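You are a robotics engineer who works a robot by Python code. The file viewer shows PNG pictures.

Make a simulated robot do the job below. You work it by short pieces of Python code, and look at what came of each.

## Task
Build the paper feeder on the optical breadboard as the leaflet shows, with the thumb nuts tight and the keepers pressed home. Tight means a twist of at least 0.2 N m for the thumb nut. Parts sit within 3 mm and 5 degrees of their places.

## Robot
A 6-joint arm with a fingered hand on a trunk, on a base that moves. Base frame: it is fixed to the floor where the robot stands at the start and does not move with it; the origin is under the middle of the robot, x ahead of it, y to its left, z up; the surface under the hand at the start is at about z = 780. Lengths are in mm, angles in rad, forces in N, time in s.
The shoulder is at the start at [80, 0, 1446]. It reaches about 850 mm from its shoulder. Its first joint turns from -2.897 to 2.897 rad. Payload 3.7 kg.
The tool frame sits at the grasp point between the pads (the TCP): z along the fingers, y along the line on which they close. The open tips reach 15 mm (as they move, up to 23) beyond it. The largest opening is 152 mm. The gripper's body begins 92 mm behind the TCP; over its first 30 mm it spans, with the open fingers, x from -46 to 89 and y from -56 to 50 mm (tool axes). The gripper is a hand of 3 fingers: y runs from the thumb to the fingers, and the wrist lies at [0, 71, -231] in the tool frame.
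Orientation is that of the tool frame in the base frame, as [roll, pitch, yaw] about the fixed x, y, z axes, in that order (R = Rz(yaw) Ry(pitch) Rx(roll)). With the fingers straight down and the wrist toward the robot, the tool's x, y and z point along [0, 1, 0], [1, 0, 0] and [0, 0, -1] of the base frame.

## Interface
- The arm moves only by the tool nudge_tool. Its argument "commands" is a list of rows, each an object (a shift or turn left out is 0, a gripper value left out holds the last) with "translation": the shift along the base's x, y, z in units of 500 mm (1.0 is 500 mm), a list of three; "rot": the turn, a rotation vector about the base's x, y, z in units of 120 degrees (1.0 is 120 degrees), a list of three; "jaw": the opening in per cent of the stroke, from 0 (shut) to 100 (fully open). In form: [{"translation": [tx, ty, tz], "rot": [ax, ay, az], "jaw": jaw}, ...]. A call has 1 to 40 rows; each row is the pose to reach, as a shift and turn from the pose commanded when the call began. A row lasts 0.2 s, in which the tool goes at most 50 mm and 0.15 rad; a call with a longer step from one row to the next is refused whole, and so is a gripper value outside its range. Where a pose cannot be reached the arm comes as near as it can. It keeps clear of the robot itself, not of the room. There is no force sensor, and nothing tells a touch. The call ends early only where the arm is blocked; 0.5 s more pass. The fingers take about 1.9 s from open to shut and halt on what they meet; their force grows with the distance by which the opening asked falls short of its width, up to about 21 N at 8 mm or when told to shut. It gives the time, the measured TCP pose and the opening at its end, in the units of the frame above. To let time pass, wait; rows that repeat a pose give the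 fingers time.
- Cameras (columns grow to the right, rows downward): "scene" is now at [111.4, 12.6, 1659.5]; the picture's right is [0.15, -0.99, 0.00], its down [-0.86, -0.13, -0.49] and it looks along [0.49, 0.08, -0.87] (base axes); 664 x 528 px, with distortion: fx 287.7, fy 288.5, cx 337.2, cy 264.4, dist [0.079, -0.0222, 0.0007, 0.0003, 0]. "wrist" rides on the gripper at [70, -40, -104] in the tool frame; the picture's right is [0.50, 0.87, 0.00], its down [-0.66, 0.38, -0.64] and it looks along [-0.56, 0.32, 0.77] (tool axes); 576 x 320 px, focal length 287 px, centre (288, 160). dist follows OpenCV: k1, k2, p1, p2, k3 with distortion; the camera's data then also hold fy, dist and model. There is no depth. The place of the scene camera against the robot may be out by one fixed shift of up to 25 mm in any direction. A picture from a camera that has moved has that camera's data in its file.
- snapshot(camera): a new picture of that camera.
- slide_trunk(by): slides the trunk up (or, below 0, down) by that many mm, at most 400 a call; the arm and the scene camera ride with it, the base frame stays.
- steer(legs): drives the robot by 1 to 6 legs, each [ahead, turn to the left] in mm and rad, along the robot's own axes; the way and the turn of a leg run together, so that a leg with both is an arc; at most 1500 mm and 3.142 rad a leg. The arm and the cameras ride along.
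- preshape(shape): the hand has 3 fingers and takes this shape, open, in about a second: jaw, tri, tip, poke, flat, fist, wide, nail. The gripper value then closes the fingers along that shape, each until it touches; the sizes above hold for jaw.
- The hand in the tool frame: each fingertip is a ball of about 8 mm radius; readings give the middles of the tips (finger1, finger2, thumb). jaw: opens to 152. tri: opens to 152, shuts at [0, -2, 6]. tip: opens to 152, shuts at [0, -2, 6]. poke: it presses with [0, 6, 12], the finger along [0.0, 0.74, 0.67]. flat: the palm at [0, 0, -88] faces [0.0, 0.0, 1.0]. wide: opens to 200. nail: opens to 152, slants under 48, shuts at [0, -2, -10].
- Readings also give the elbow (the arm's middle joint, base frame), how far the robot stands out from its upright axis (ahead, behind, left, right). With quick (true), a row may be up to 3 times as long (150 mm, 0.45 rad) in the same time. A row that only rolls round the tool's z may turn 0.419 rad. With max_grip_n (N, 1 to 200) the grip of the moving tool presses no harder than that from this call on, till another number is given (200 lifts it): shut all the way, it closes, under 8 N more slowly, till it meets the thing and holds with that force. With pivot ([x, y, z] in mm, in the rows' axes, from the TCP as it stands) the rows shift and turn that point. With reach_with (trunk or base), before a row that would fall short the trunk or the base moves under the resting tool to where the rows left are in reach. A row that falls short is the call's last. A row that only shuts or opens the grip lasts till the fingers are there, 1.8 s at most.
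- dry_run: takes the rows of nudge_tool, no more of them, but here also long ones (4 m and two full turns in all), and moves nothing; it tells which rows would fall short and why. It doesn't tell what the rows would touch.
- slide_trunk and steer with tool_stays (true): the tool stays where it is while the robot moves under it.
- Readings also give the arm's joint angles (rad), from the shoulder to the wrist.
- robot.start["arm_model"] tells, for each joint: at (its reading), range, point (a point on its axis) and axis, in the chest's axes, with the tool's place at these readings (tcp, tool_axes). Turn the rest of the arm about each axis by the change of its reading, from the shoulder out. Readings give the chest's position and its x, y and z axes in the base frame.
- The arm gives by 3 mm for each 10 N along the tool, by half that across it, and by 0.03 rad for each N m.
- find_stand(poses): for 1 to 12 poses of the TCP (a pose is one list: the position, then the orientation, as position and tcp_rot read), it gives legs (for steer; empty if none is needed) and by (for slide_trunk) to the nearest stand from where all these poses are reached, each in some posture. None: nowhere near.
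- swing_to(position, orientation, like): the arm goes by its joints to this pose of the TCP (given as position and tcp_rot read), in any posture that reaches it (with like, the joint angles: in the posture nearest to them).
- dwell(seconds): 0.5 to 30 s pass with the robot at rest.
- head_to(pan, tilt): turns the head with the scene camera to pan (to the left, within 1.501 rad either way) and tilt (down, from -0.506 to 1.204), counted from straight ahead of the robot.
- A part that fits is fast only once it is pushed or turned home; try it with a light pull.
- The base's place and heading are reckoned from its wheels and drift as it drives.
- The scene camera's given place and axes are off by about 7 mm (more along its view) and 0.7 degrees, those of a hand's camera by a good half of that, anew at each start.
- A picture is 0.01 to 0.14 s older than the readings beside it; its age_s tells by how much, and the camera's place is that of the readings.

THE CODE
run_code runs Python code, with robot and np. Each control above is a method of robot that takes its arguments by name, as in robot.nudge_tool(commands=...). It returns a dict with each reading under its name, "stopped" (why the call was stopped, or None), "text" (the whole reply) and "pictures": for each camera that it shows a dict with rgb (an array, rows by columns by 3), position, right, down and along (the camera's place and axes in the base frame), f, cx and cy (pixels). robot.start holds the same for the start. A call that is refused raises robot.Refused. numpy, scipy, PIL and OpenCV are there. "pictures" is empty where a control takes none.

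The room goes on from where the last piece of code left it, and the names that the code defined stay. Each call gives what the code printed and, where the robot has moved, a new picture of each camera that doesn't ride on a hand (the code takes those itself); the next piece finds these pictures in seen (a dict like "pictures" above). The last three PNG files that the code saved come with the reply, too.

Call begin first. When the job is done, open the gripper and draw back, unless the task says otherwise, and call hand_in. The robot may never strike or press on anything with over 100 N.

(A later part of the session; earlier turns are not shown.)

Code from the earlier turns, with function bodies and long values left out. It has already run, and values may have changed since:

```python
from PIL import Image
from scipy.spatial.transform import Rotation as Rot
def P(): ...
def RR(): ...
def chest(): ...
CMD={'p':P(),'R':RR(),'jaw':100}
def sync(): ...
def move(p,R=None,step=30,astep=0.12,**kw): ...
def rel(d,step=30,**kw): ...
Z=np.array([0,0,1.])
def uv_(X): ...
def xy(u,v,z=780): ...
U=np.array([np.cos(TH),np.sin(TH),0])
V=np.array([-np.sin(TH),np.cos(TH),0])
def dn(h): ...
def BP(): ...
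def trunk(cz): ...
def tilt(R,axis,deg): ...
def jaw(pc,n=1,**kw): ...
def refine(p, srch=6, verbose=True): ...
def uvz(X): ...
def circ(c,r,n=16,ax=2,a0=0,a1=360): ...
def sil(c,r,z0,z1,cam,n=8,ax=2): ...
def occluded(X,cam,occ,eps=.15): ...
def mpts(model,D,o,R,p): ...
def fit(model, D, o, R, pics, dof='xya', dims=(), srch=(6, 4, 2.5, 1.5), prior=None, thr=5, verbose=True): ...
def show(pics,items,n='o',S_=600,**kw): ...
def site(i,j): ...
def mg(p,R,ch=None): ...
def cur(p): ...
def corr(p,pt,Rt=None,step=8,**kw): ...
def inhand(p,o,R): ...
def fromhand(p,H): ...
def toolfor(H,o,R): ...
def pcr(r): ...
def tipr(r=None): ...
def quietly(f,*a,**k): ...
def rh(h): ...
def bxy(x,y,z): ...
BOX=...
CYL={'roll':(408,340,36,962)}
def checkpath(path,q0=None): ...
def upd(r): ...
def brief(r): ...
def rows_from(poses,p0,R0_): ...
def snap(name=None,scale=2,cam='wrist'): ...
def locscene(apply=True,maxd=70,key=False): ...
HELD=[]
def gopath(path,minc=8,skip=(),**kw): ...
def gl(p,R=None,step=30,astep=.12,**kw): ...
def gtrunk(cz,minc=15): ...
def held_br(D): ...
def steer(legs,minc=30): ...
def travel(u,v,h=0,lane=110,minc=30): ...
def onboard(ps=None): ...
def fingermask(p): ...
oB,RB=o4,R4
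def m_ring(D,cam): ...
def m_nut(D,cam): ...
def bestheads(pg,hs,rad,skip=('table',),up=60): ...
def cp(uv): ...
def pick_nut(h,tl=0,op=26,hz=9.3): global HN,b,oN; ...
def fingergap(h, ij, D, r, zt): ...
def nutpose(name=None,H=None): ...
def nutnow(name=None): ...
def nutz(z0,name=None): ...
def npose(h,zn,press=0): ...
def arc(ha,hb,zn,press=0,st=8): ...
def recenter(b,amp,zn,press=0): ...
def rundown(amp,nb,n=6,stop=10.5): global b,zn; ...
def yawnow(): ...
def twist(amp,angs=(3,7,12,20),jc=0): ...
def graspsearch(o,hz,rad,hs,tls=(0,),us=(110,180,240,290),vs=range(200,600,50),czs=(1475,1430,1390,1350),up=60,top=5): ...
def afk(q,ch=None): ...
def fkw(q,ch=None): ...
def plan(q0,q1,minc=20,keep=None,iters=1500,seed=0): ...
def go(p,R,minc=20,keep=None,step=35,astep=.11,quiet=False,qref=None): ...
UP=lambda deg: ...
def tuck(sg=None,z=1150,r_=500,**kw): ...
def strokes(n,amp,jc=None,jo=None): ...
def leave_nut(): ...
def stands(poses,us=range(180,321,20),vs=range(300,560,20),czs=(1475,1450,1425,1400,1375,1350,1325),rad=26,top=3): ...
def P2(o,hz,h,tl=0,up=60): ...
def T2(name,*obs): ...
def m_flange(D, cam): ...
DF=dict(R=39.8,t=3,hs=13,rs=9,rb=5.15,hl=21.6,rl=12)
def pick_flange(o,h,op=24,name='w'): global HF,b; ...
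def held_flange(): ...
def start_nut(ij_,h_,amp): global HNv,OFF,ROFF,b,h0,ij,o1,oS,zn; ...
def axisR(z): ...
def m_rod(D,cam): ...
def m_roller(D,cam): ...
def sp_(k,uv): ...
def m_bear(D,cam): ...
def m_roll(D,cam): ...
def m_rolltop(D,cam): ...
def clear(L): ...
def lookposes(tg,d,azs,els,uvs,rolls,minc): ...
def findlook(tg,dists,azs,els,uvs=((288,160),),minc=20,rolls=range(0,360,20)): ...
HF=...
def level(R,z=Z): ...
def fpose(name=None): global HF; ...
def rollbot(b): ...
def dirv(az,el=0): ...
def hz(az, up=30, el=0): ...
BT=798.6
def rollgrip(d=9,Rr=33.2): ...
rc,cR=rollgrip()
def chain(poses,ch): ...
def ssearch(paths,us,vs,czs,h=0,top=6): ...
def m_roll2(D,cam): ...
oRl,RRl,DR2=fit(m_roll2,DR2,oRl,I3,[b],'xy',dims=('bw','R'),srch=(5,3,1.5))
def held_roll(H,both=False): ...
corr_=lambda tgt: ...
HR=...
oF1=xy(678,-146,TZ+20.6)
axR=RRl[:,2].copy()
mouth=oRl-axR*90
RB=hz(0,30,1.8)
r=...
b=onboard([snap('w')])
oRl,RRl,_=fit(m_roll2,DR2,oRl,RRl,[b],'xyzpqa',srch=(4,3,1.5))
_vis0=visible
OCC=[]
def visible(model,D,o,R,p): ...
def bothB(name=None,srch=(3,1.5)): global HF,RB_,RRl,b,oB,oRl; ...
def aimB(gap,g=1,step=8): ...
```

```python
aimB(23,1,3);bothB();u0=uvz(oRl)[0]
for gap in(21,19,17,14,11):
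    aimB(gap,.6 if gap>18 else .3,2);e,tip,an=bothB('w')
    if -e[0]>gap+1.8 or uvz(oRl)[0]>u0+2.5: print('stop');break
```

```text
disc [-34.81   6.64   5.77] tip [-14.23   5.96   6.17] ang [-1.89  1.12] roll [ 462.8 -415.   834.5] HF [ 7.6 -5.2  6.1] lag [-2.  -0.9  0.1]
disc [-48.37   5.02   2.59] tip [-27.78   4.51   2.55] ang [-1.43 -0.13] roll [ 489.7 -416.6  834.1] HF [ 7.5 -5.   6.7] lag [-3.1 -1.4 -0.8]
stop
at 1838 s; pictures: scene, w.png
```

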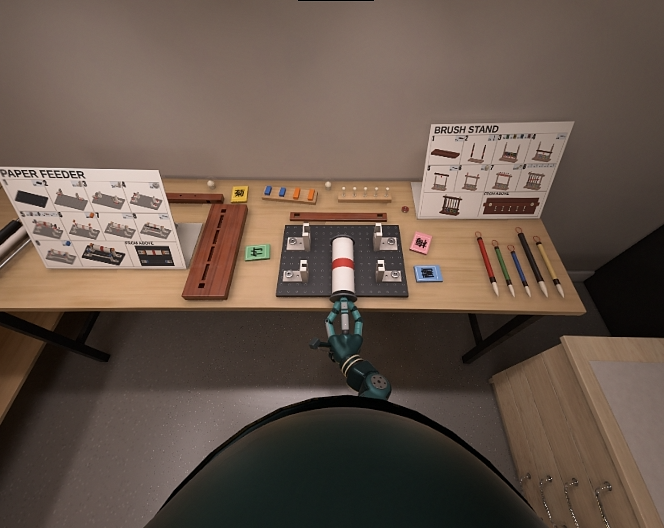

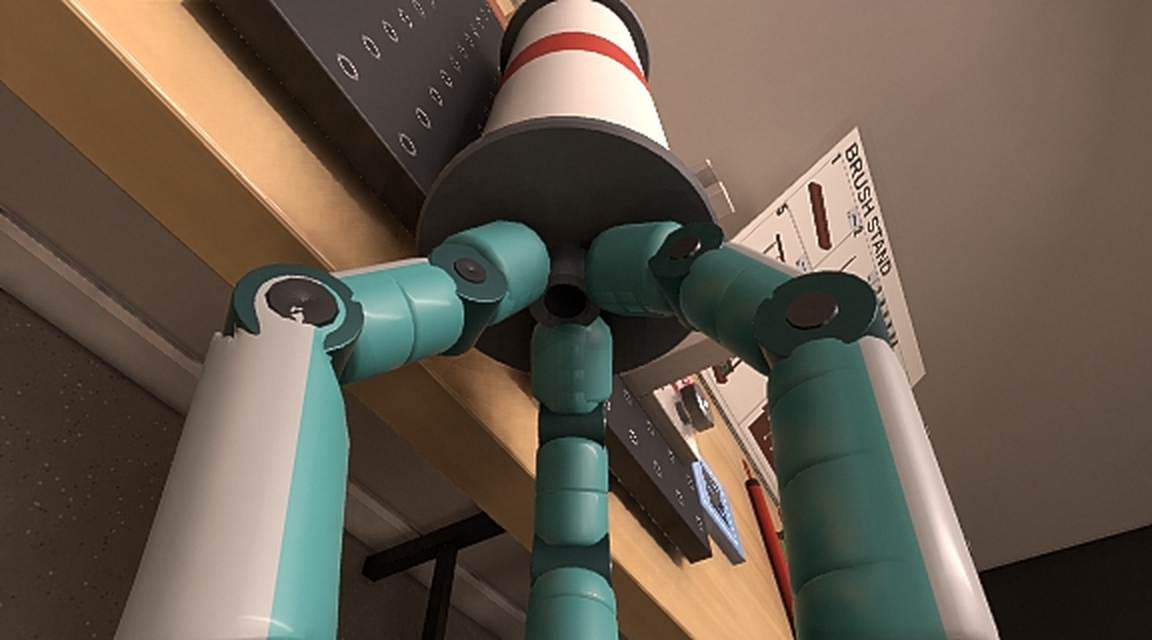

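```python
b=snap();print(uvz(b['tp']),uvz(CMD['p']),tipr())
H0=(np.array([-.6,-1,17.8]),np.diag([1.,-1,-1]))
oB,RB_,_=fit(m_flange,DF,*fromhand(b,H0),[b],'xyzpqa',srch=(4,2.5,1.5),prior=np.array([.5,.5,.5,.2,.2,.2]));HF=inhand(b,oB,RB_);print(HF[0],HF[1][:,2])
OCC[:]=[(oB,RB_,[('cyl',(0,0,0),42,-1,5,2)])]
for du in(0,5,10):
    oRl,RRl,_=fit(m_roll2,DR2,xy(462.8+du,-416,834.2),axisR(dirv(0,1.9)),[b],'xyzpqa',srch=(5,3,1.5),prior=np.array([.05,.05,.3,.3,.3,.1]))
OCC.clear()
ax=RRl[:,2];F=np.c_[ax,np.cross(Z,ax),np.cross(ax,np.cross(Z,ax))];m=oRl-ax*90
print(F.T@(oB-m),F.T@(oB-RB_[:,2]*20.6-m))
show([b],[(m_roll2,DR2,oRl,RRl),(m_flange,DF,oB,RB_)],S_=900)
s=snap(cam='scene');Image.fromarray(s['rgb'][215:345,280:410]).resize((910,910),Image.BICUBIC).save('z.png')
```

```text
[ 345.139 -420.851  827.8  ] [ 348.212 -419.431  828.675] [[11.9, 4.5], [14.1, 3.9], [15.0, 3.7]]
fit n [73] med 0.2 uvz [ 363.17 -419.64  828.4 ] yaw 100.08 zax [-0.98  -0.179 -0.092] {}
[-0.03  -0.461 18.077] [-0.026 -0.045 -0.999]
fit n [93] med 0.08 uvz [ 463.85 -417.67  833.08] yaw -88.84 zax [0.983 0.181 0.035] {}
fit n [93] med 0.08 uvz [ 463.9  -417.68  833.07] yaw -88.83 zax [0.983 0.181 0.035] {}
fit n [93] med 0.08 uvz [ 463.91 -417.68  833.07] yaw -88.83 zax [0.983 0.181 0.035] {}
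[-10.858   0.086  -1.129] [9.708 0.071 0.046]
at 1838 s; pictures: o.png, z.png
```

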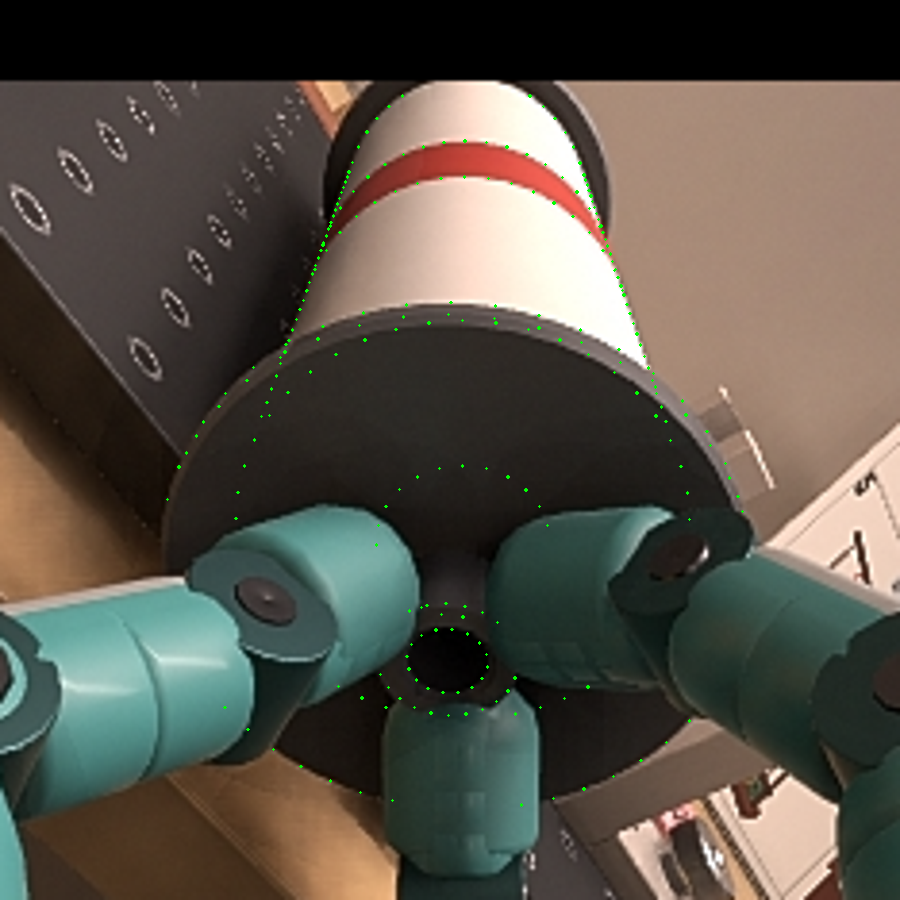

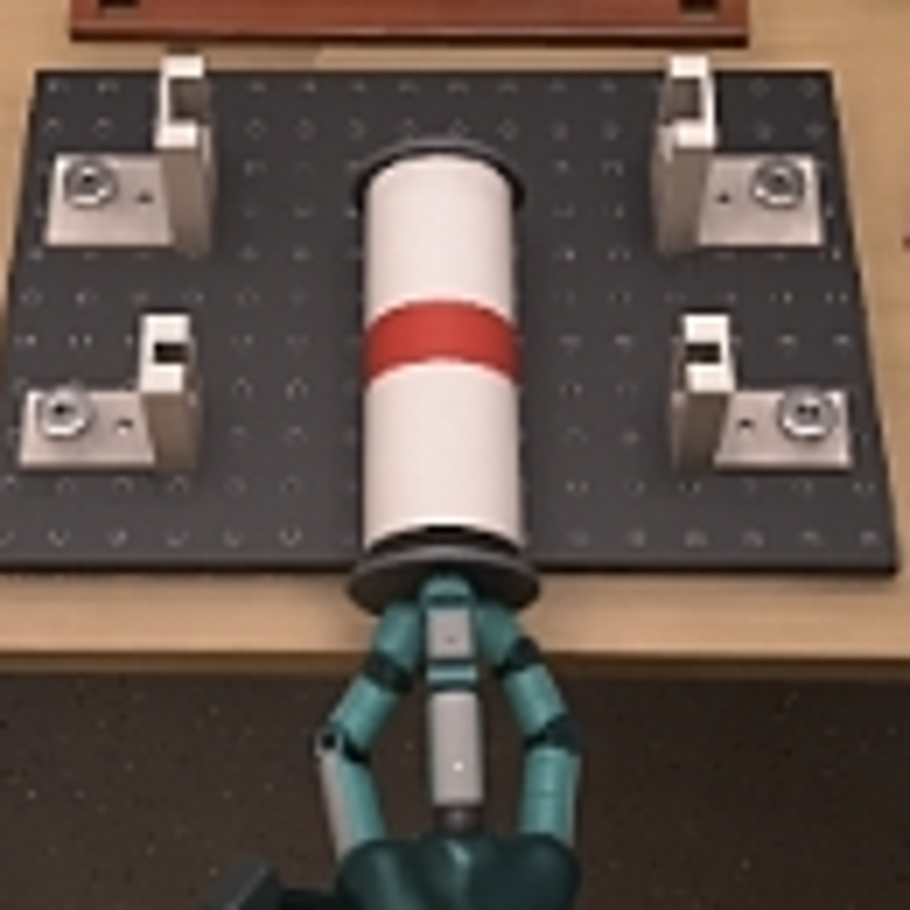

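```python
class Bad(Exception): pass
def gfit(model,D,o,R,pics,dof='xyzpqa',srch=(3,1.5),pr=(.2,.1),lim=3.5,**kw):
    o2,R2,_=quietly(fit,model,D,o,R,pics,dof,srch=srch,prior=np.array([pr[0]]*3+[pr[1]]*3),**kw)
    if np.linalg.norm(o2-o)>lim: raise Bad('fit jumped %.1f'%np.linalg.norm(o2-o))
    return o2,R2
def bothB(name=None,srch=(3,1.5)):
    global HF,oRl,RRl,oB,RB_,b
    b=snap(name);OCC.clear();oB,RB_=gfit(m_flange,DF,*fromhand(b,HF),[b],srch=srch,pr=(.6,.2),lim=2);HF=inhand(b,oB,RB_)
    OCC.append((oB,RB_,[('cyl',(0,0,0),42,-1,5,2)]))
    try: oRl,RRl=gfit(m_roll2,DR2,oRl,RRl,[b],srch=srch,pr=(.05,.1),lim=5)
    finally: OCC.clear()
    ax=RRl[:,2];F=np.c_[ax,np.cross(Z,ax),np.cross(ax,np.cross(Z,ax))];m=oRl-ax*90
    e=F.T@(oB-m);tip=F.T@(oB-RB_[:,2]*20.6-m);an=np.degrees(F.T@(-RB_[:,2]))[1:]
    print('disc',e.round(2),'tip',tip.round(2),'ang',an.round(2),'roll',uvz(oRl).round(1),'HF',HF[0].round(1),'lag',(F.T@(b['tp']-CMD['p'])).round(1));return e,tip,an
e,_,_=bothB()
aimB(-e[0],.8,1.5);e,_,_=bothB()
for k in range(5):
    aimB(max(-e[0]-3,-1.0),.4,1.5);e,tip,an=bothB('w')
    if e[0]>-.6: break
```

```text
disc [-10.78   0.07  -1.13] tip [9.79 0.05 0.05] ang [-0.06  3.3 ] roll [ 463.8 -417.7  833.1] HF [-0.  -0.5 18.1] lag [-3.1 -1.4 -0.8]
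disc [-10.64   0.27  -0.32] tip [ 9.96  0.13 -0.21] ang [-0.4   0.31] roll [ 463.6 -416.1  834.1] HF [-0.1 -0.4 18.1] lag [-3.2  0.4  0.3]
disc [-7.37  0.37 -0.18] tip [13.22  0.01 -0.31] ang [-1.   -0.36] roll [ 465.2 -417.6  833.9] HF [-0.1 -0.4 17.9] lag [-1.1 -1.2 -0.1]
disc [-4.57  0.12 -0.4 ] tip [16.03 -0.06 -0.26] ang [-0.5   0.37] roll [ 464.2 -418.2  833.3] HF [ 0.2 -0.2 17.7] lag [-2.3 -1.6 -1.2]
disc [-1.84  0.29 -0.14] tip [18.76  0.21 -0.23] ang [-0.22 -0.25] roll [ 464.  -416.9  834.2] HF [ 0.  -0.3 17.7] lag [-2.6  0.2  0.1]
disc [-0.62 -0.28 -0.27] tip [19.98 -0.15 -0.29] ang [ 0.35 -0.07] roll [ 466.2 -417.4  834.3] HF [ 0.2 -0.4 17.7] lag [-2.  -1.1 -0.2]
disc [-0.75 -0.32 -0.35] tip [19.85 -0.22 -0.54] ang [ 0.26 -0.52] roll [ 468.2 -417.8  834.1] HF [-0.  -0.4 17.9] lag [-1.9 -1.6 -0.4]
at 1844 s; pictures: scene, w.png
```

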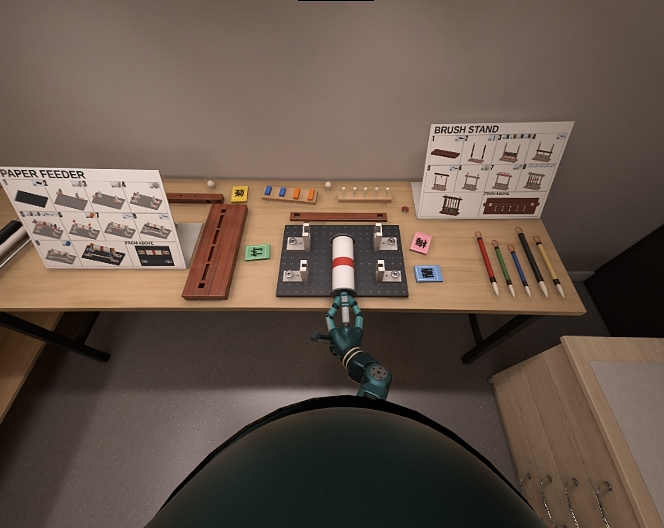

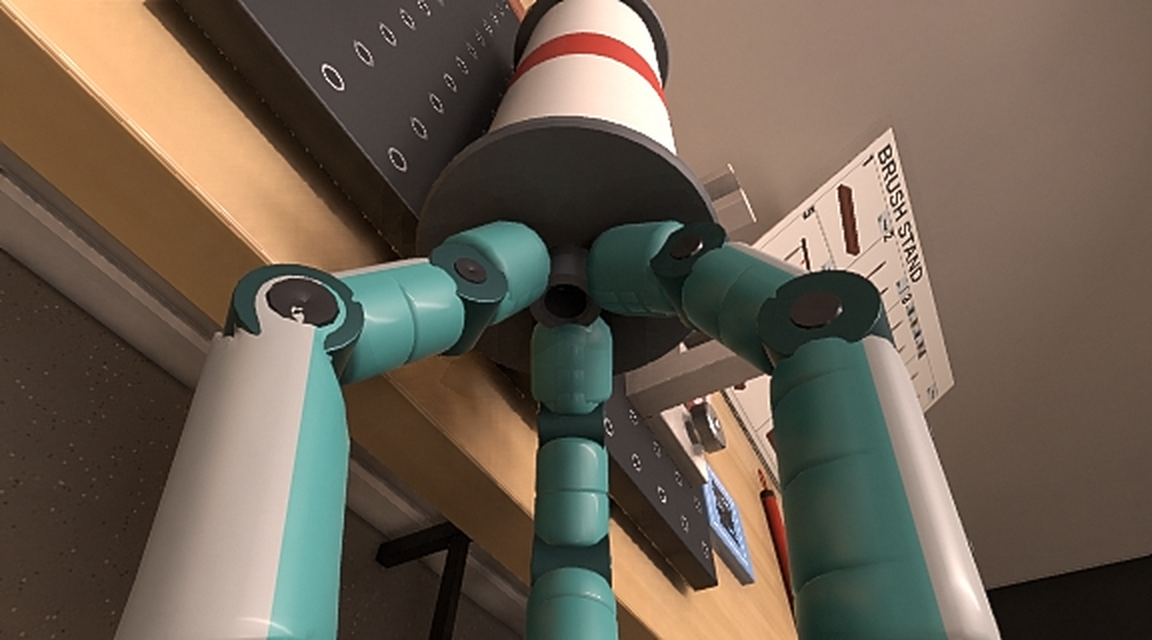

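```python
ax=RRl[:,2].copy();rel(-ax*.7,1,quiet=True)
for r_ in(15,18,24): jaw(pcr(r_),2)
HELD.clear();rel(-ax*15,3,quiet=True);rel(-ax*45,10,quiet=True)
b=snap('w')
def m_spool(D,cam):
    L=90;E=sil((0,0,0),D['R'],-L,L,cam,30)+[circ((0,0,s*D['bw']),D['R'],48) for s in(1,-1)];oc=[('cyl',(0,0,0),D['R'],-L,L,2)]
    for s,g in((1,D['ga']),(-1,D['gb'])):
        z0,z1,z2=s*(L+g),s*(L+g+3.8),s*(L+g+16.8)
        E+=[circ((0,0,z0),39.8,48),circ((0,0,z1),39.8,48),circ((0,0,z2),9,24),circ((0,0,z2),5.3,16)]+sil((0,0,0),9,min(z1,z2),max(z1,z2),cam,6)
        oc+=[('cyl',(0,0,0),39.8,min(z0,z1),max(z0,z1),2),('cyl',(0,0,0),9,min(z1,z2),max(z1,z2),2)]
    return E,oc
DS=dict(R=33.0,bw=14.9,ga=0.3,gb=0.3)
oRl,RRl,DS=fit(m_spool,DS,oRl,RRl,[b],'xyzpqa',dims=('gb',),srch=(3,1.5),prior=np.array([.05]*3+[.1]*3));show([b],[(m_spool,DS,oRl,RRl)],S_=800)
```

```text
fit n [183] med 0.21 uvz [ 469.71 -416.99  833.54] yaw -88.6 zax [0.982 0.183 0.038] {'gb': 2.06}
at 1851 s; pictures: scene, w.png, o.png
```

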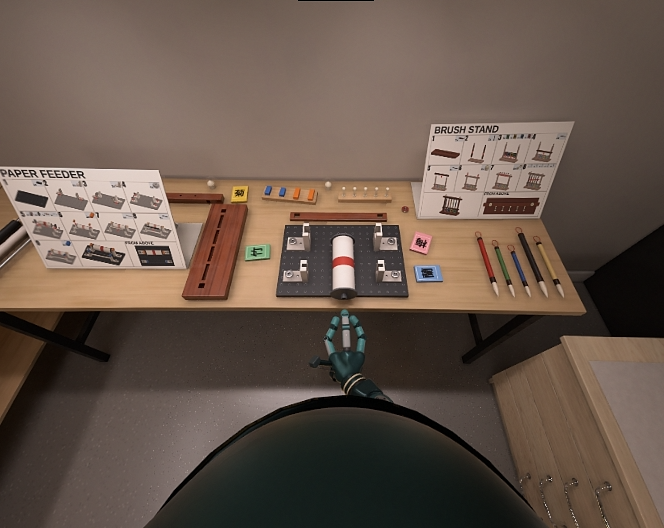

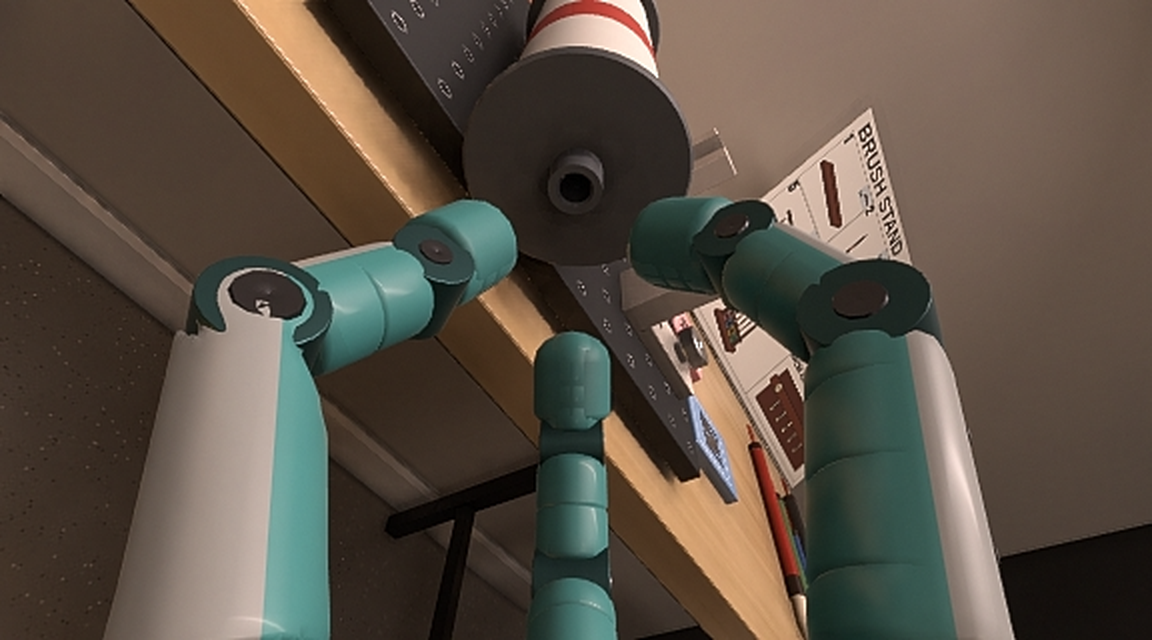

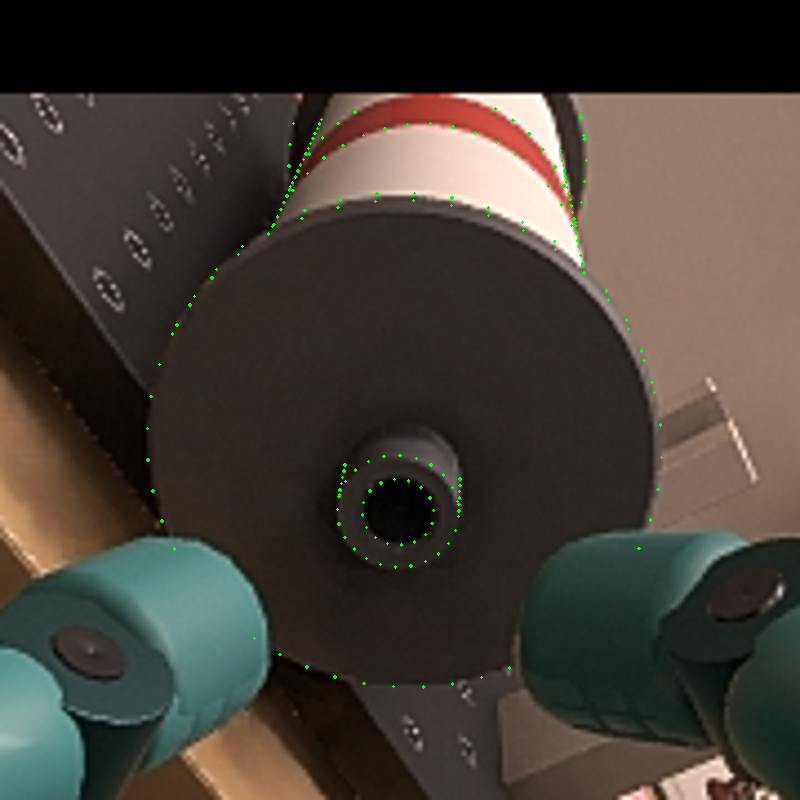

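```python
oS,RS=site(7,14);cs=[oS+RS@[-57.5,s*24.8,0] for s in(1,-1)];Cw=min(cs,key=lambda c:c@U);print(uvz(Cw))
AZ=-43.5;dD=dirv(AZ);ZA=BT+39.8;Cw=np.r_[Cw[:2],ZA]
cS=Cw-dD*108
def gp(c,h,lean=0,off=0):
    R=dn(h);R=tilt(R,R[:,0],lean);return c+R[:,0]*off-R@cR,R
cNow=xy(469.7,-417,834.2)
P12=[gp(cNow+Z*80,91),gp(cNow,91),gp(cS+Z*20,AZ+90),gp(cS,AZ+90),gp(cS+Z*80,AZ+90)]
hubN=Cw-dD*213.6
P3=[(hubN-dD*s+Z*6,dn(AZ+90)) for s in(170,100,37)]
P4=[(hubN-dD*s,hz(AZ,30)) for s in(80,10)]
cFin=(site(7,1)[0]+site(7,14)[0])/2+Z*59.8
P5=[gp(cS+Z*60,AZ-90),gp(cFin+Z*45,-179.4),gp(cFin,-179.4)]
for nm,ps in(('12',[P12]),('3',[P3]),('4',[P4]),('5',[P5]),('12,3,4',[P12,P3,P4]),('all',[P12,P3,P4,P5])):
    print(nm)
    for r in ssearch(ps,range(-160,161,40),range(-330,151,40),(1440,1400,1360,1320),h=-45,top=3): print('  ',r)
```

```text
[ 550.197 -519.727  798.604]
12
   (0.38, 120, -10, 1440, [0.38])
   (0.38, 120, 30, 1400, [0.38])
   (0.37, 160, -10, 1440, [0.37])
3
   (0.71, 160, 150, 1440, [0.71])
   (0.65, 120, 150, 1440, [0.65])
   (0.64, 160, 110, 1440, [0.64])
4
   (0.85, 0, 110, 1320, [0.85])
   (0.84, 0, 150, 1320, [0.84])
   (0.84, 40, 30, 1360, [0.84])
5
   (0.43, 40, -90, 1440, [0.43])
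   (0.42, 0, -90, 1400, [0.42])
   (0.4, 0, -170, 1440, [0.4])
12,3,4
   (0.38, 120, -10, 1440, [0.38, 0.4, 0.56])
   (0.37, 160, -10, 1440, [0.37, 0.47, 0.42])
   (0.35, 120, 30, 1400, [0.38, 0.35, 0.52])
all
   (0.36, 120, -10, 1440, [0.38, 0.4, 0.56, 0.36])
   (0.35, 120, 30, 1400, [0.38, 0.35, 0.52, 0.36])
   (0.27, 120, -50, 1440, [0.29, 0.33, 0.49, 0.27])
at 1851 s; pictures: none, as the robot has not moved
```

```python
BOX['roll']=(360,580,-458,-376,879)
r=gl(CMD['p']-U*20+Z*120,None,20)
if r: r=go(bxy(470,0,1020),rh(140),30)
if r: r=gtrunk(1420)
if r: r=travel(100,5,-45,lane=100)
s=snap('s',1,'scene')
```

```text
t1852 uvz [ 289.9 -420.6  884.8] h -86.6 w 32.1 m 0.76 cz 1370  
t1859 uvz [ 352.5 -414.3  954.9] h 139.9 w 32.1 m 0.3 cz 1370  
t1860 uvz [ 351.4 -416.  1003.2] h 139.9 w 32.1 m 0.3 cz 1420  
loc: inl 279 / 785 vspan -991.0 382.0 shift [  9.5 -17.1] turn -1.5
base [93. 11.] -43.6
at 1871 s; pictures: scene, s.png
```

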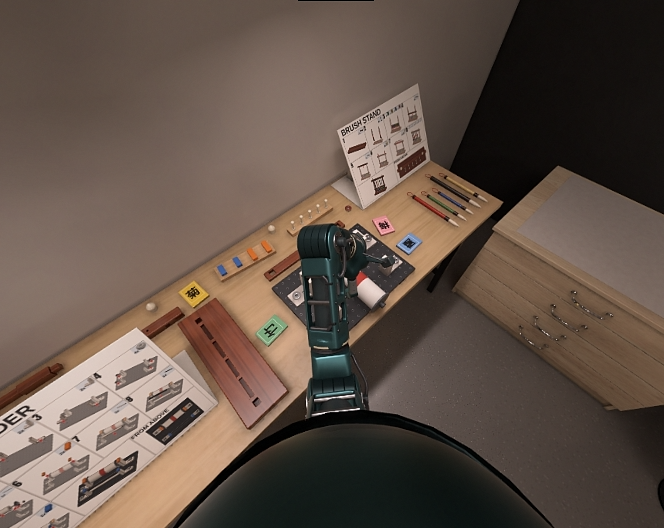

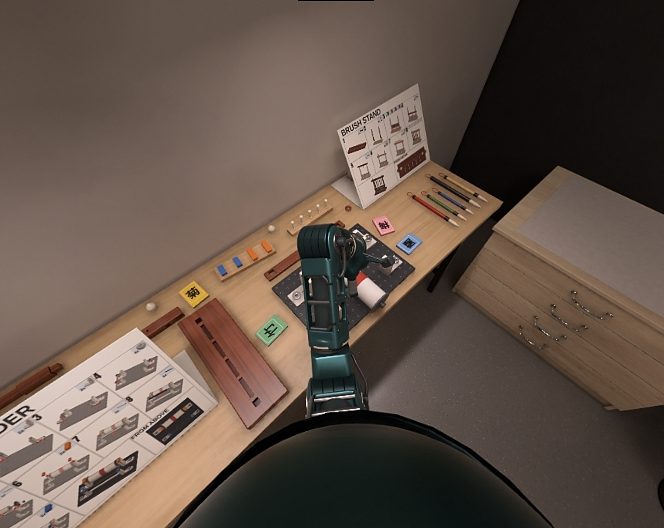

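```python
def dry(poses):
    r=robot.dry_run(commands=rows_from(poses,CMD['p'],CMD['R']));return r['text']
print(dry([(xy(450,-330,1000),dn(90)),(xy(400,-330,950),hz(AZ,70,-45)),P4[0],P4[1]]))
```

```text
would fall short: row 2, 3, 4 (row 2: joint 5 at its end (1 is at the shoulder); short by 44.0 mm and 1.693 rad; another posture of the arm reaches the last pose; with reach_with the robot looks for a place from which the rows are in reach)
fingertips at the last pose, as now bent (base frame): [[530.0, -174.0, 864.0], [525.0, -195.0, 827.0], [535.0, -154.0, 826.0]]
at 1871 s; pictures: scene
```

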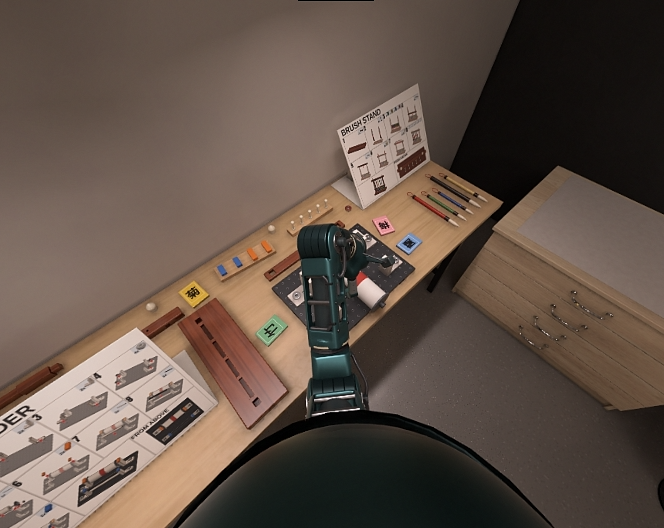

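```python
def run(poses,quiet=False,**kw):
    i=0;r=None
    while i<len(poses):
        j=i
        while j<len(poses) and j-i<40 and Rot.from_matrix(poses[j][1]@CMD['R'].T).magnitude()<2.05 and np.abs(np.array(poses[j][0])-CMD['p']).max()<495: j+=1
        ch=poses[i:j]
        r=upd(robot.nudge_tool(commands=rows_from(ch,CMD['p'],CMD['R']),**kw))
        for c in ch:
            if len(c)>2 and c[2] is not None: CMD['jaw']=c[2]
        ep=np.linalg.norm(P()-ch[-1][0]);ea=Rot.from_matrix(RR()@ch[-1][1].T).magnitude()
        if r['stopped'] or ep>14 or ea>.09 or 'short' in r['text']:
            print('SHORT',round(ep,1),round(ea,3),r['stopped'],r['text']);sync();raise Bad('move fell short')
        CMD['p']=np.array(ch[-1][0],float);CMD['R']=ch[-1][1];i=j
    if not quiet: brief(r)
    return r
def must(r):
    if not r: raise Bad('not run')
    return r
jaw(pcr(66))
p,R=gp(cNow+Z*105,91);must(go(p,R,25))
b=onboard([snap('w')]);b=refine(snap())
DS['gb']=1.0
oRl,RRl,DS=fit(m_spool,DS,cNow,axisR(dirv(1.2,1.9)),[b],'xyzpqa',dims=('ga',),srch=(5,3,1.5),prior=np.array([.05]*3+[.1]*3));show([b],[(m_spool,DS,oRl,RRl)],S_=800)
```

```text
t1874 uvz [ 468.5 -403.2  937.2] h 91.1 w 113.9 m 0.62 cz 1420  
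board shift [ 4.5  0.3 -0.2] 0.2 rings [56] med 0.04
rings 56 corr [-0.05  0.04  0.73] [0.2 0.6 0.1]
fit n [148] med 0.08 uvz [ 468.75 -418.75  833.81] yaw -88.73 zax [0.982 0.183 0.038] {'ga': 0.71}
at 1874 s; pictures: scene, w.png, o.png
```

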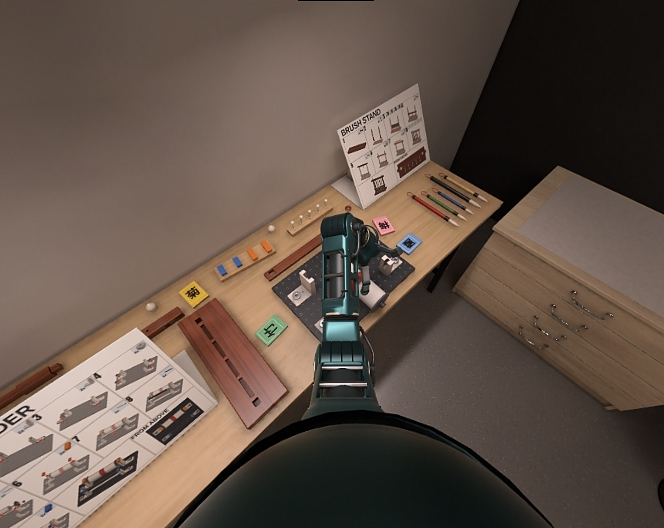

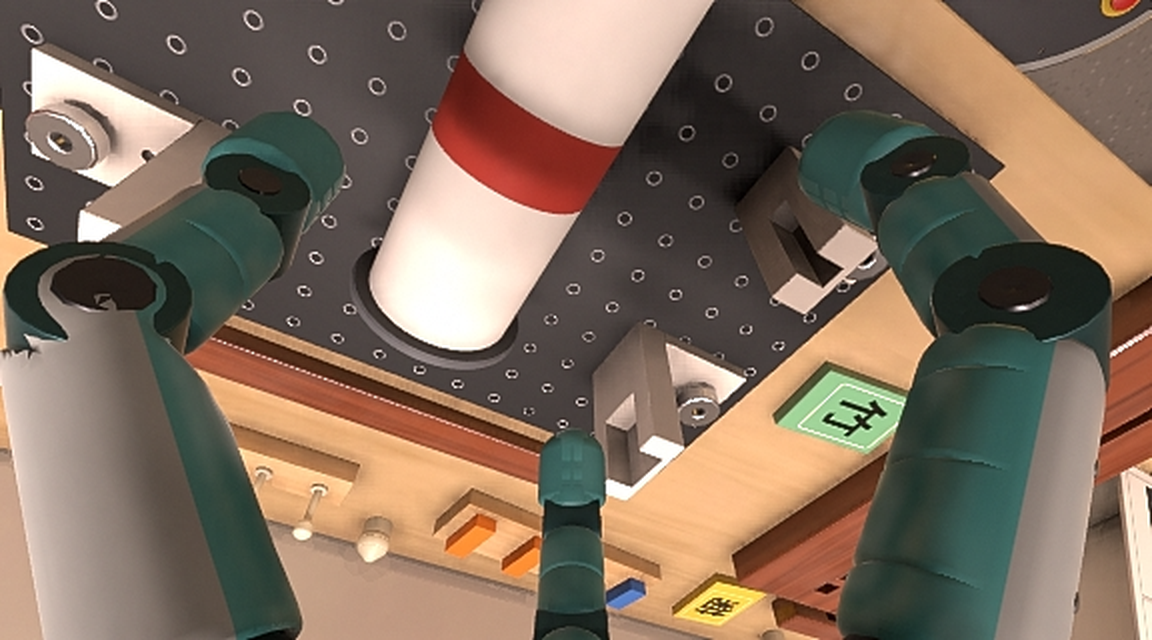

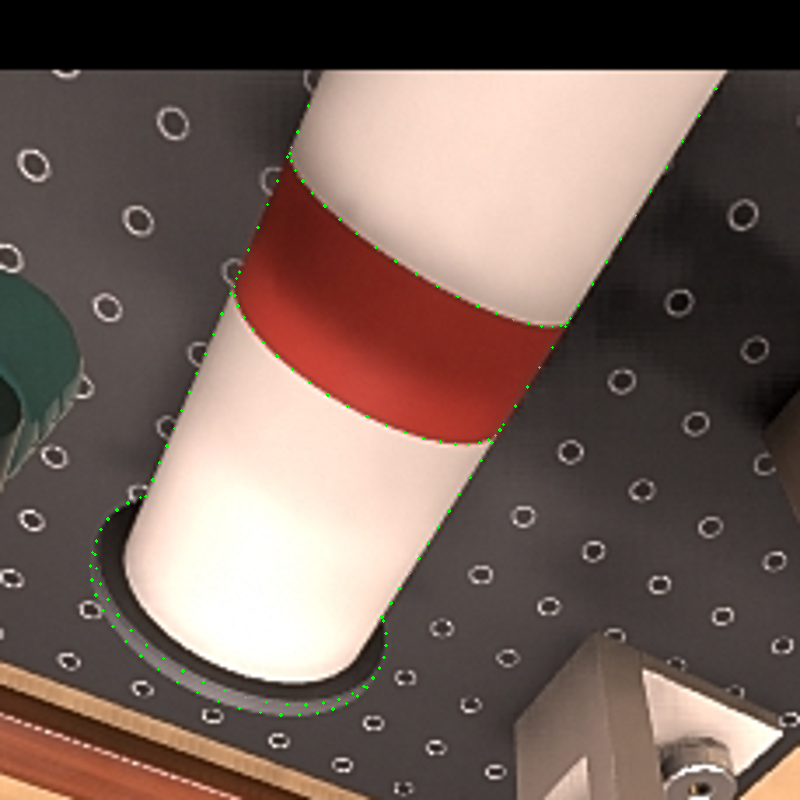

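```python
def toolR(a,lean=0):
    a=a/np.linalg.norm(a);z=-Z+a*(a@Z);z/=np.linalg.norm(z);x=-a;return tilt(np.c_[x,np.cross(z,x),z],x,lean)
def fitS(name=None,srch=(3,1.5),H=None,dims=(),lim=5):
    global b,oRl,RRl,HR,DS
    b=refine(snap(name),verbose=False)
    o,R=(oRl,RRl) if H is None else fromhand(b,H)
    o2,R2,D2=quietly(fit,m_spool,DS,o,R,[b],'xyzpqa',dims=dims,srch=srch,prior=np.array([.05]*3+[.1]*3))
    if np.linalg.norm(o2-o)>lim: raise Bad('spool fit jumped %s'%(o2-o))
    oRl,RRl,DS=o2,R2,D2;HR=inhand(b,oRl,RRl);a=RRl[:,2]
    print('spool',uvz(oRl).round(2),'az',round(np.degrees(np.arctan2(a@V,a@U)),2),'el',round(np.degrees(np.arcsin(a[2])),2),'inhand',HR[0].round(1),'lag',(uvz(cur(b)[0])-uvz(CMD['p'])).round(1),{k:round(float(DS[k]),1) for k in dims})
def grip_spool(sg=1,off=0,lean=0):
    Rg=toolR(sg*RRl[:,2],lean);pg=lambda:oRl+Rg[:,0]*off-Rg@cR
    move(pg()+Z*30,Rg,15,quiet=True);fitS();move(CMD['p']+pg()+Z*8-cur(b)[0],None,6,quiet=True);fitS();corr(b,pg(),Rg,4,quiet=True)
    for r_ in(58,55,52,50,48): jaw(pcr(r_),2)
    print(tipr());fitS()
BOX.pop('roll',None)
grip_spool()
rel([0,0,12],3,quiet=True);fitS('w',H=HR)
```

```text
spool [ 468.68 -418.78  834.11] az 1.3 el 2.14 inhand [  0.6 -13.3  27.4] lag [-0.6 -0.2  0.7] {}
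spool [ 468.67 -418.74  834.16] az 1.29 el 2.25 inhand [  0.2 -14.3   5. ] lag [-0.8  0.6  0.8] {}
[[47.2, 6.4], [47.9, 5.7], [50.7, 5.7]]
spool [ 467.87 -418.2   834.4 ] az 1.18 el 2.13 inhand [  0.4 -13.9  -3.8] lag [-1.2  1.7  0.2] {}
spool [ 467.62 -420.61  847.67] az 1.13 el 2.28 inhand [  0.4 -15.4  -4.2] lag [-1.4  0.8  1.1] {}
at 1885 s; pictures: scene, w.png
```

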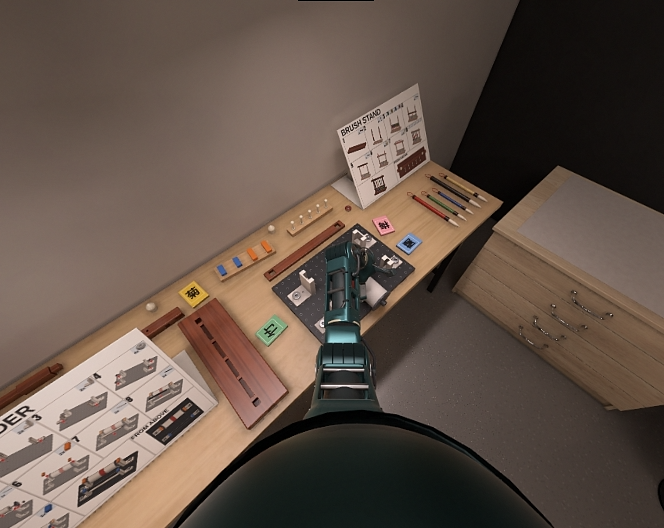

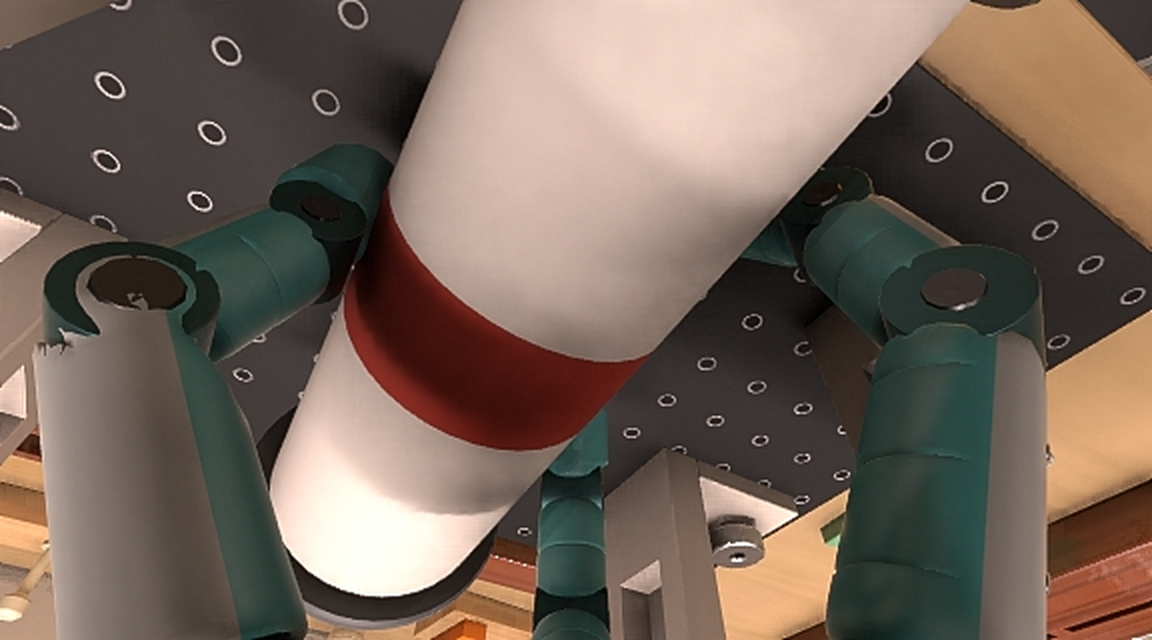

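```python
held_roll(HR,True)
def spoolpose(c,az,el=0,R0=None):
    R0=RRl if R0 is None else R0;a=dirv(az,el);a0=R0[:,2]
    az0=np.degrees(np.arctan2(a0@V,a0@U));R=tilt(R0,Z,az-az0);R=Rot.from_rotvec(np.cross(R[:,2],a)).as_matrix()@R
    return toolfor(HR,c,R)
c1=Cw-dD*119+Z*10
path=[spoolpose(oRl*(1-t)+c1*t,1.1+(AZ-1.1)*t,2.2*(1-min(1,2*t))) for t in np.linspace(0,1,16)[1:]]
print(checkpath(path)[:2])
must(gopath(path,3,skip=('board','table')))
fitS('w',H=HR,dims=('ga',))
F=np.c_[dD,np.cross(Z,dD),Z];print('hub end vs corner',F.T@(oRl+RRl[:,2]*(106.8+DS['ga'])-Cw))
```

```text
({'table': 23, 'board': 7, 'wR': -4, 'wL': 57, 'nL': 31, 'nR': 21}, 999.0)
NOT RUN {'table': 23, 'board': 7, 'wR': -4, 'wL': 57, 'nL': 31, 'nR': 21} 999.0
Traceback (most recent call last):
  File "code157", line 9, in <module>
    must(gopath(path,3,skip=('board','table')))
    ~~~~^^^^^^^^^^^^^^^^^^^^^^^^^^^^^^^^^^^^^^^
  File "code155", line 17, in must
    if not r: raise Bad('not run')
              ^^^^^^^^^^^^^^^^^^^^
Bad: not run
at 1885 s; pictures: none, as the robot has not moved
```

```python
print([mg(*p) for p in path]);print(uv_(BP()))
for cz in(1440,1420,1400,1380,1360):
    ch=chest();ch=(np.r_[ch[0][:2],cz],ch[1]);print(cz,[mg(*p,ch) for p in (path[0],path[-1],(path[-1][0]-Z*12+dD*10,path[-1][1]))],[mg(*p,ch) for p in P3+P4])
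```

```text
[0.89, 0.9, 0.88, 0.85, 0.83, 0.81, 0.78, 0.76, 0.75, 0.71, 0.66, 0.6, 0.52, 0.42, -9]
[90.421 11.84 ]
1440 [0.94, -9, -9] [0.39, 0.4, 0.44, 0.69, 0.43]
1420 [0.89, -9, -9] [0.33, 0.34, 0.38, 0.66, 0.75]
1400 [0.84, 0.58, -9] [0.27, 0.28, 0.32, 0.64, 0.85]
1380 [0.79, 0.5, 0.5] [0.21, 0.22, 0.26, 0.61, 0.84]
1360 [0.72, 0.42, 0.51] [0.16, 0.17, 0.21, 0.59, 0.82]
at 1885 s; pictures: none, as the robot has not moved
```

```python
rel([0,0,45],8,quiet=True);trunk(1376);fitS(H=HR)
HELD[:]=[(a,r if r!=14 else 9) for a,r in HELD]
path=[spoolpose(oRl*(1-t)+c1*t,1.1+(AZ-1.1)*t,2.2*(1-min(1,2*t))) for t in np.linspace(0,1,16)[1:]]
print(checkpath(path)[:2])
must(gopath(path,0,skip=('board','table')))
fitS('w',H=HR,dims=('ga',))
F=np.c_[dD,np.cross(Z,dD),Z];print('hub end vs corner',F.T@(oRl+RRl[:,2]*(106.8+DS['ga'])-Cw))
```

```text
t1888 uvz [ 468.1 -406.5  845.5] h 91.2 w 80.0 m 0.73 cz 1377  
spool [ 469.06 -420.25  848.18] az 1.06 el 2.3 inhand [  0.3 -15.2  -3.6] lag [ 1.   1.5 -0.8] {}
({'table': 24, 'board': 7, 'wR': 1, 'wL': 57, 'nL': 31, 'nR': 21}, 0.0)
t1892 uvz [ 473.9 -426.3  844.1] h 47.1 w 80.0 m 0.49 cz 1377  
spool [ 464.08 -436.37  846.45] az -42.99 el -0.08 inhand [  0.4 -15.4  -3.1] lag [ 0.3  1.6 -1.5] {'ga': 1.0}
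hub end vs corner [-12.019   2.138   7.903]
at 1892 s; pictures: scene, w.png
```

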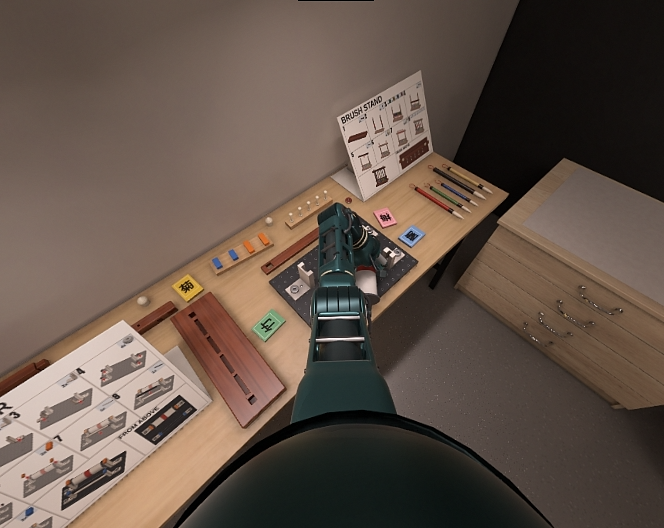

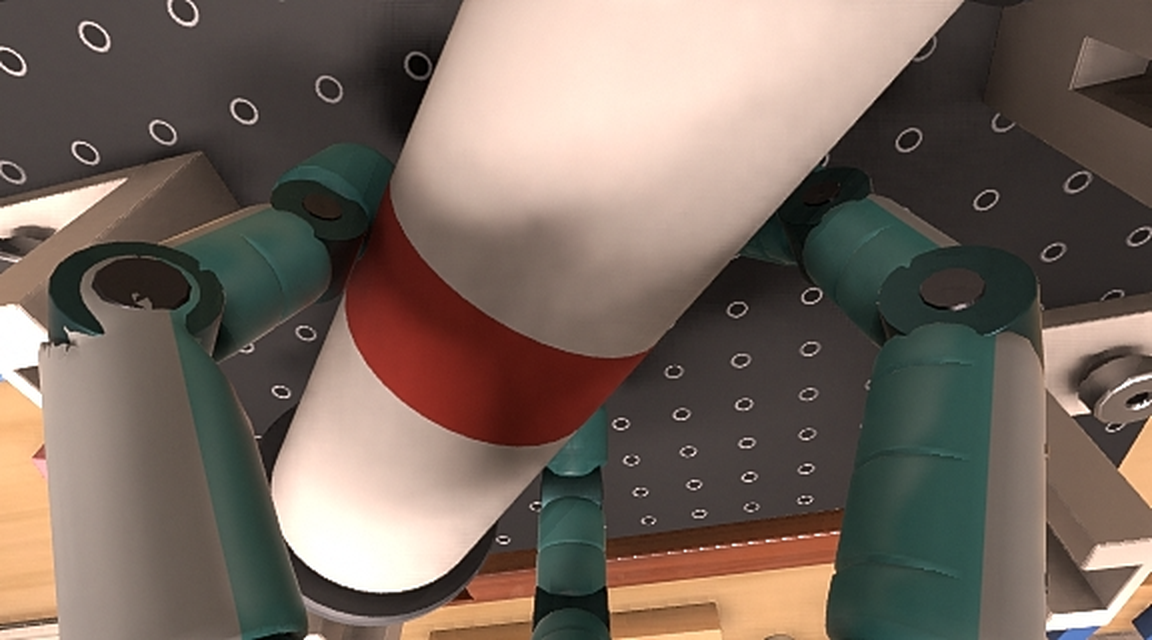

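```python
def shiftS(tgt,step=3,az=None,el=0):
    R=None
    if az is not None:
        dR=Rot.from_rotvec(np.cross(RRl[:,2],dirv(az,el))).as_matrix();return move(tgt+dR@(CMD['p']-oRl),dR@CMD['R'],step,quiet=True)
    return move(CMD['p']+tgt-oRl,None,step,quiet=True)
shiftS(Cw-dD*110+Z*2.5,3,AZ);fitS(H=HR,dims=('ga',))
shiftS(Cw-dD*106.8+Z*1.5,1.5);fitS(H=HR,dims=('ga',))
shiftS(np.r_[oRl[:2],ZA-1.5],1.5);fitS(H=HR,dims=('ga',))
print('hub end vs corner',F.T@(oRl+RRl[:,2]*(106.8+DS['ga'])-Cw))
def release_spool(rs=(52,55,58,63)):
    for r_ in rs: jaw(pcr(r_),2)
    HELD.clear();fitS()
release_spool()
rel([0,0,25],6,quiet=True);rel([0,0,50],15,quiet=True);fitS('w',dims=('ga',))
print('hub end vs corner',F.T@(oRl+RRl[:,2]*(106.8+DS['ga'])-Cw))
```

```text
spool [ 470.41 -443.54  840.44] az -43.47 el -0.12 inhand [  0.3 -15.5  -2.9] lag [ 0.3  2.1 -1.9] {'ga': 2.0}
spool [ 471.84 -446.17  839.93] az -43.5 el -0.16 inhand [  0.5 -15.5  -2.7] lag [-0.5  2.1 -1.7] {'ga': 3.1}
spool [ 471.92 -446.16  837.74] az -43.54 el -0.08 inhand [  0.5 -15.6  -3. ] lag [-0.3  2.1 -1.2] {'ga': 1.6}
hub end vs corner [ 0.964 -0.594 -0.804]
spool [ 472.92 -444.81  837.52] az -44.25 el 0.04 inhand [  0.9 -14.2  -4.1] lag [ 0.   2.2 -2.3] {}
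spool [ 472.96 -444.86  837.53] az -44.25 el 0.04 inhand [  1.9 -13.7  70.9] lag [ 0.3  0.9 -2.3] {'ga': 0.7}
hub end vs corner [-0.029 -0.265 -0.794]
at 1902 s; pictures: scene, w.png
```

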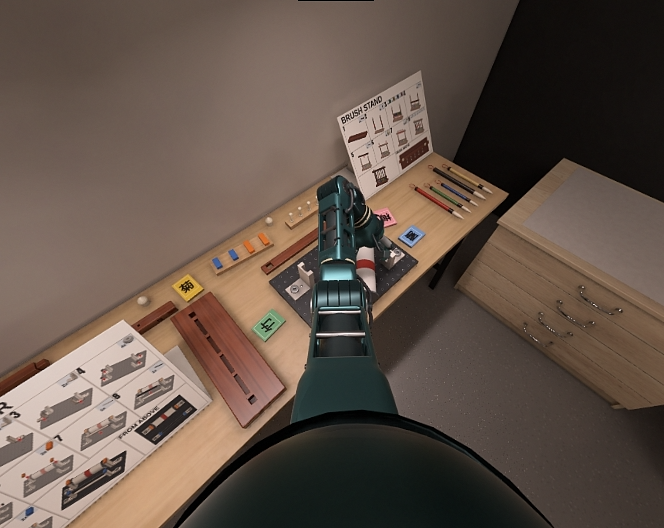

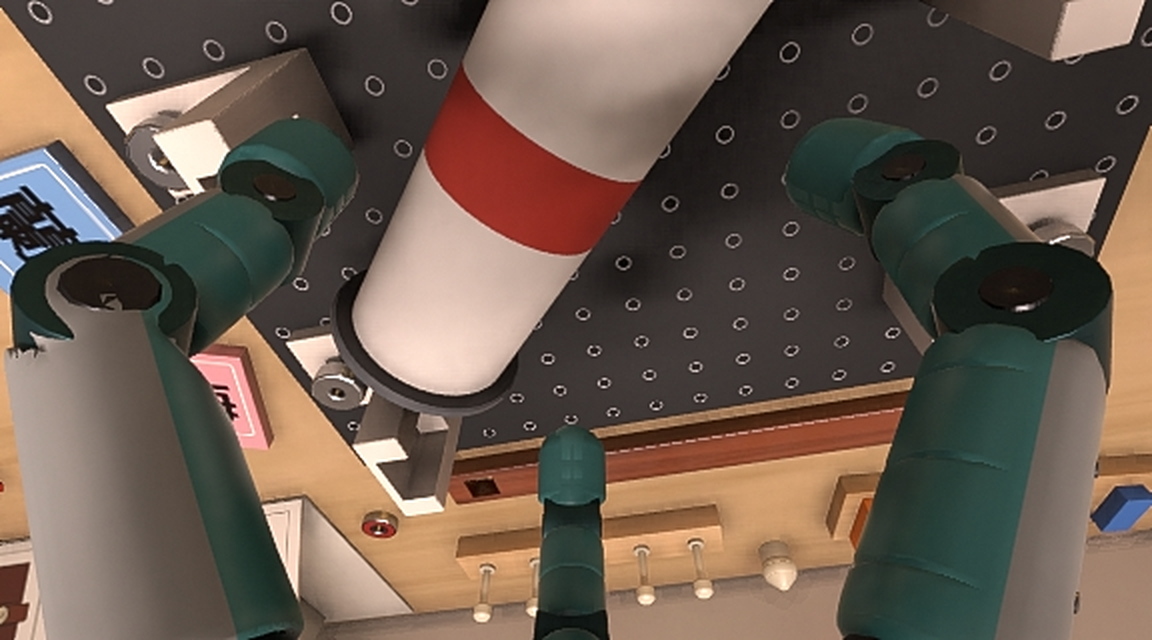

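```python
AZ=-44.25;dD=dirv(AZ);F=np.c_[dD,np.cross(Z,dD),Z]
def spoolbox():
    for k in list(CYL):
        if k.startswith('sp'): del CYL[k]
    for i,s in enumerate((-92,-60,-30,0,30,60,92)): CYL['sp%d'%i]=(*uv_(oRl+RRl[:,2]*s),40 if abs(s)>90 else 34,oRl[2]+(41 if abs(s)>90 else 34))
spoolbox()
jaw(pcr(30))
hubN=oRl-dD*107.5
must(go(hubN-dD*70+Z*70,toolR(dD),15))
b=refine(snap('w'));b1=b
oB,RB_,_=fit(m_flange,DF,oRl-dD*91+Z*.8,axisR(-dD),[b],'xyzpqa',srch=(4,2.5,1.5),prior=np.array([.05]*3+[.05]*3));print(F.T@(oB-oRl),np.degrees(F.T@RB_[:,2]))
show([b],[(m_flange,DF,oB,RB_)],S_=800)
```

```text
t1906 uvz [ 345.7 -320.3  905.1] h 46.1 w 45.9 m 0.05 cz 1377  
rings 50 corr [1.09 0.42 0.49] [1.3 1.6 0.1]
fit n [92] med 0.21 uvz [ 407.63 -381.38  837.96] yaw 45.48 zax [-0.816  0.577 -0.013] {}
[-91.086  -0.12    0.425] [-57.291   0.272  -0.719]
at 1906 s; pictures: scene, w.png, o.png
```

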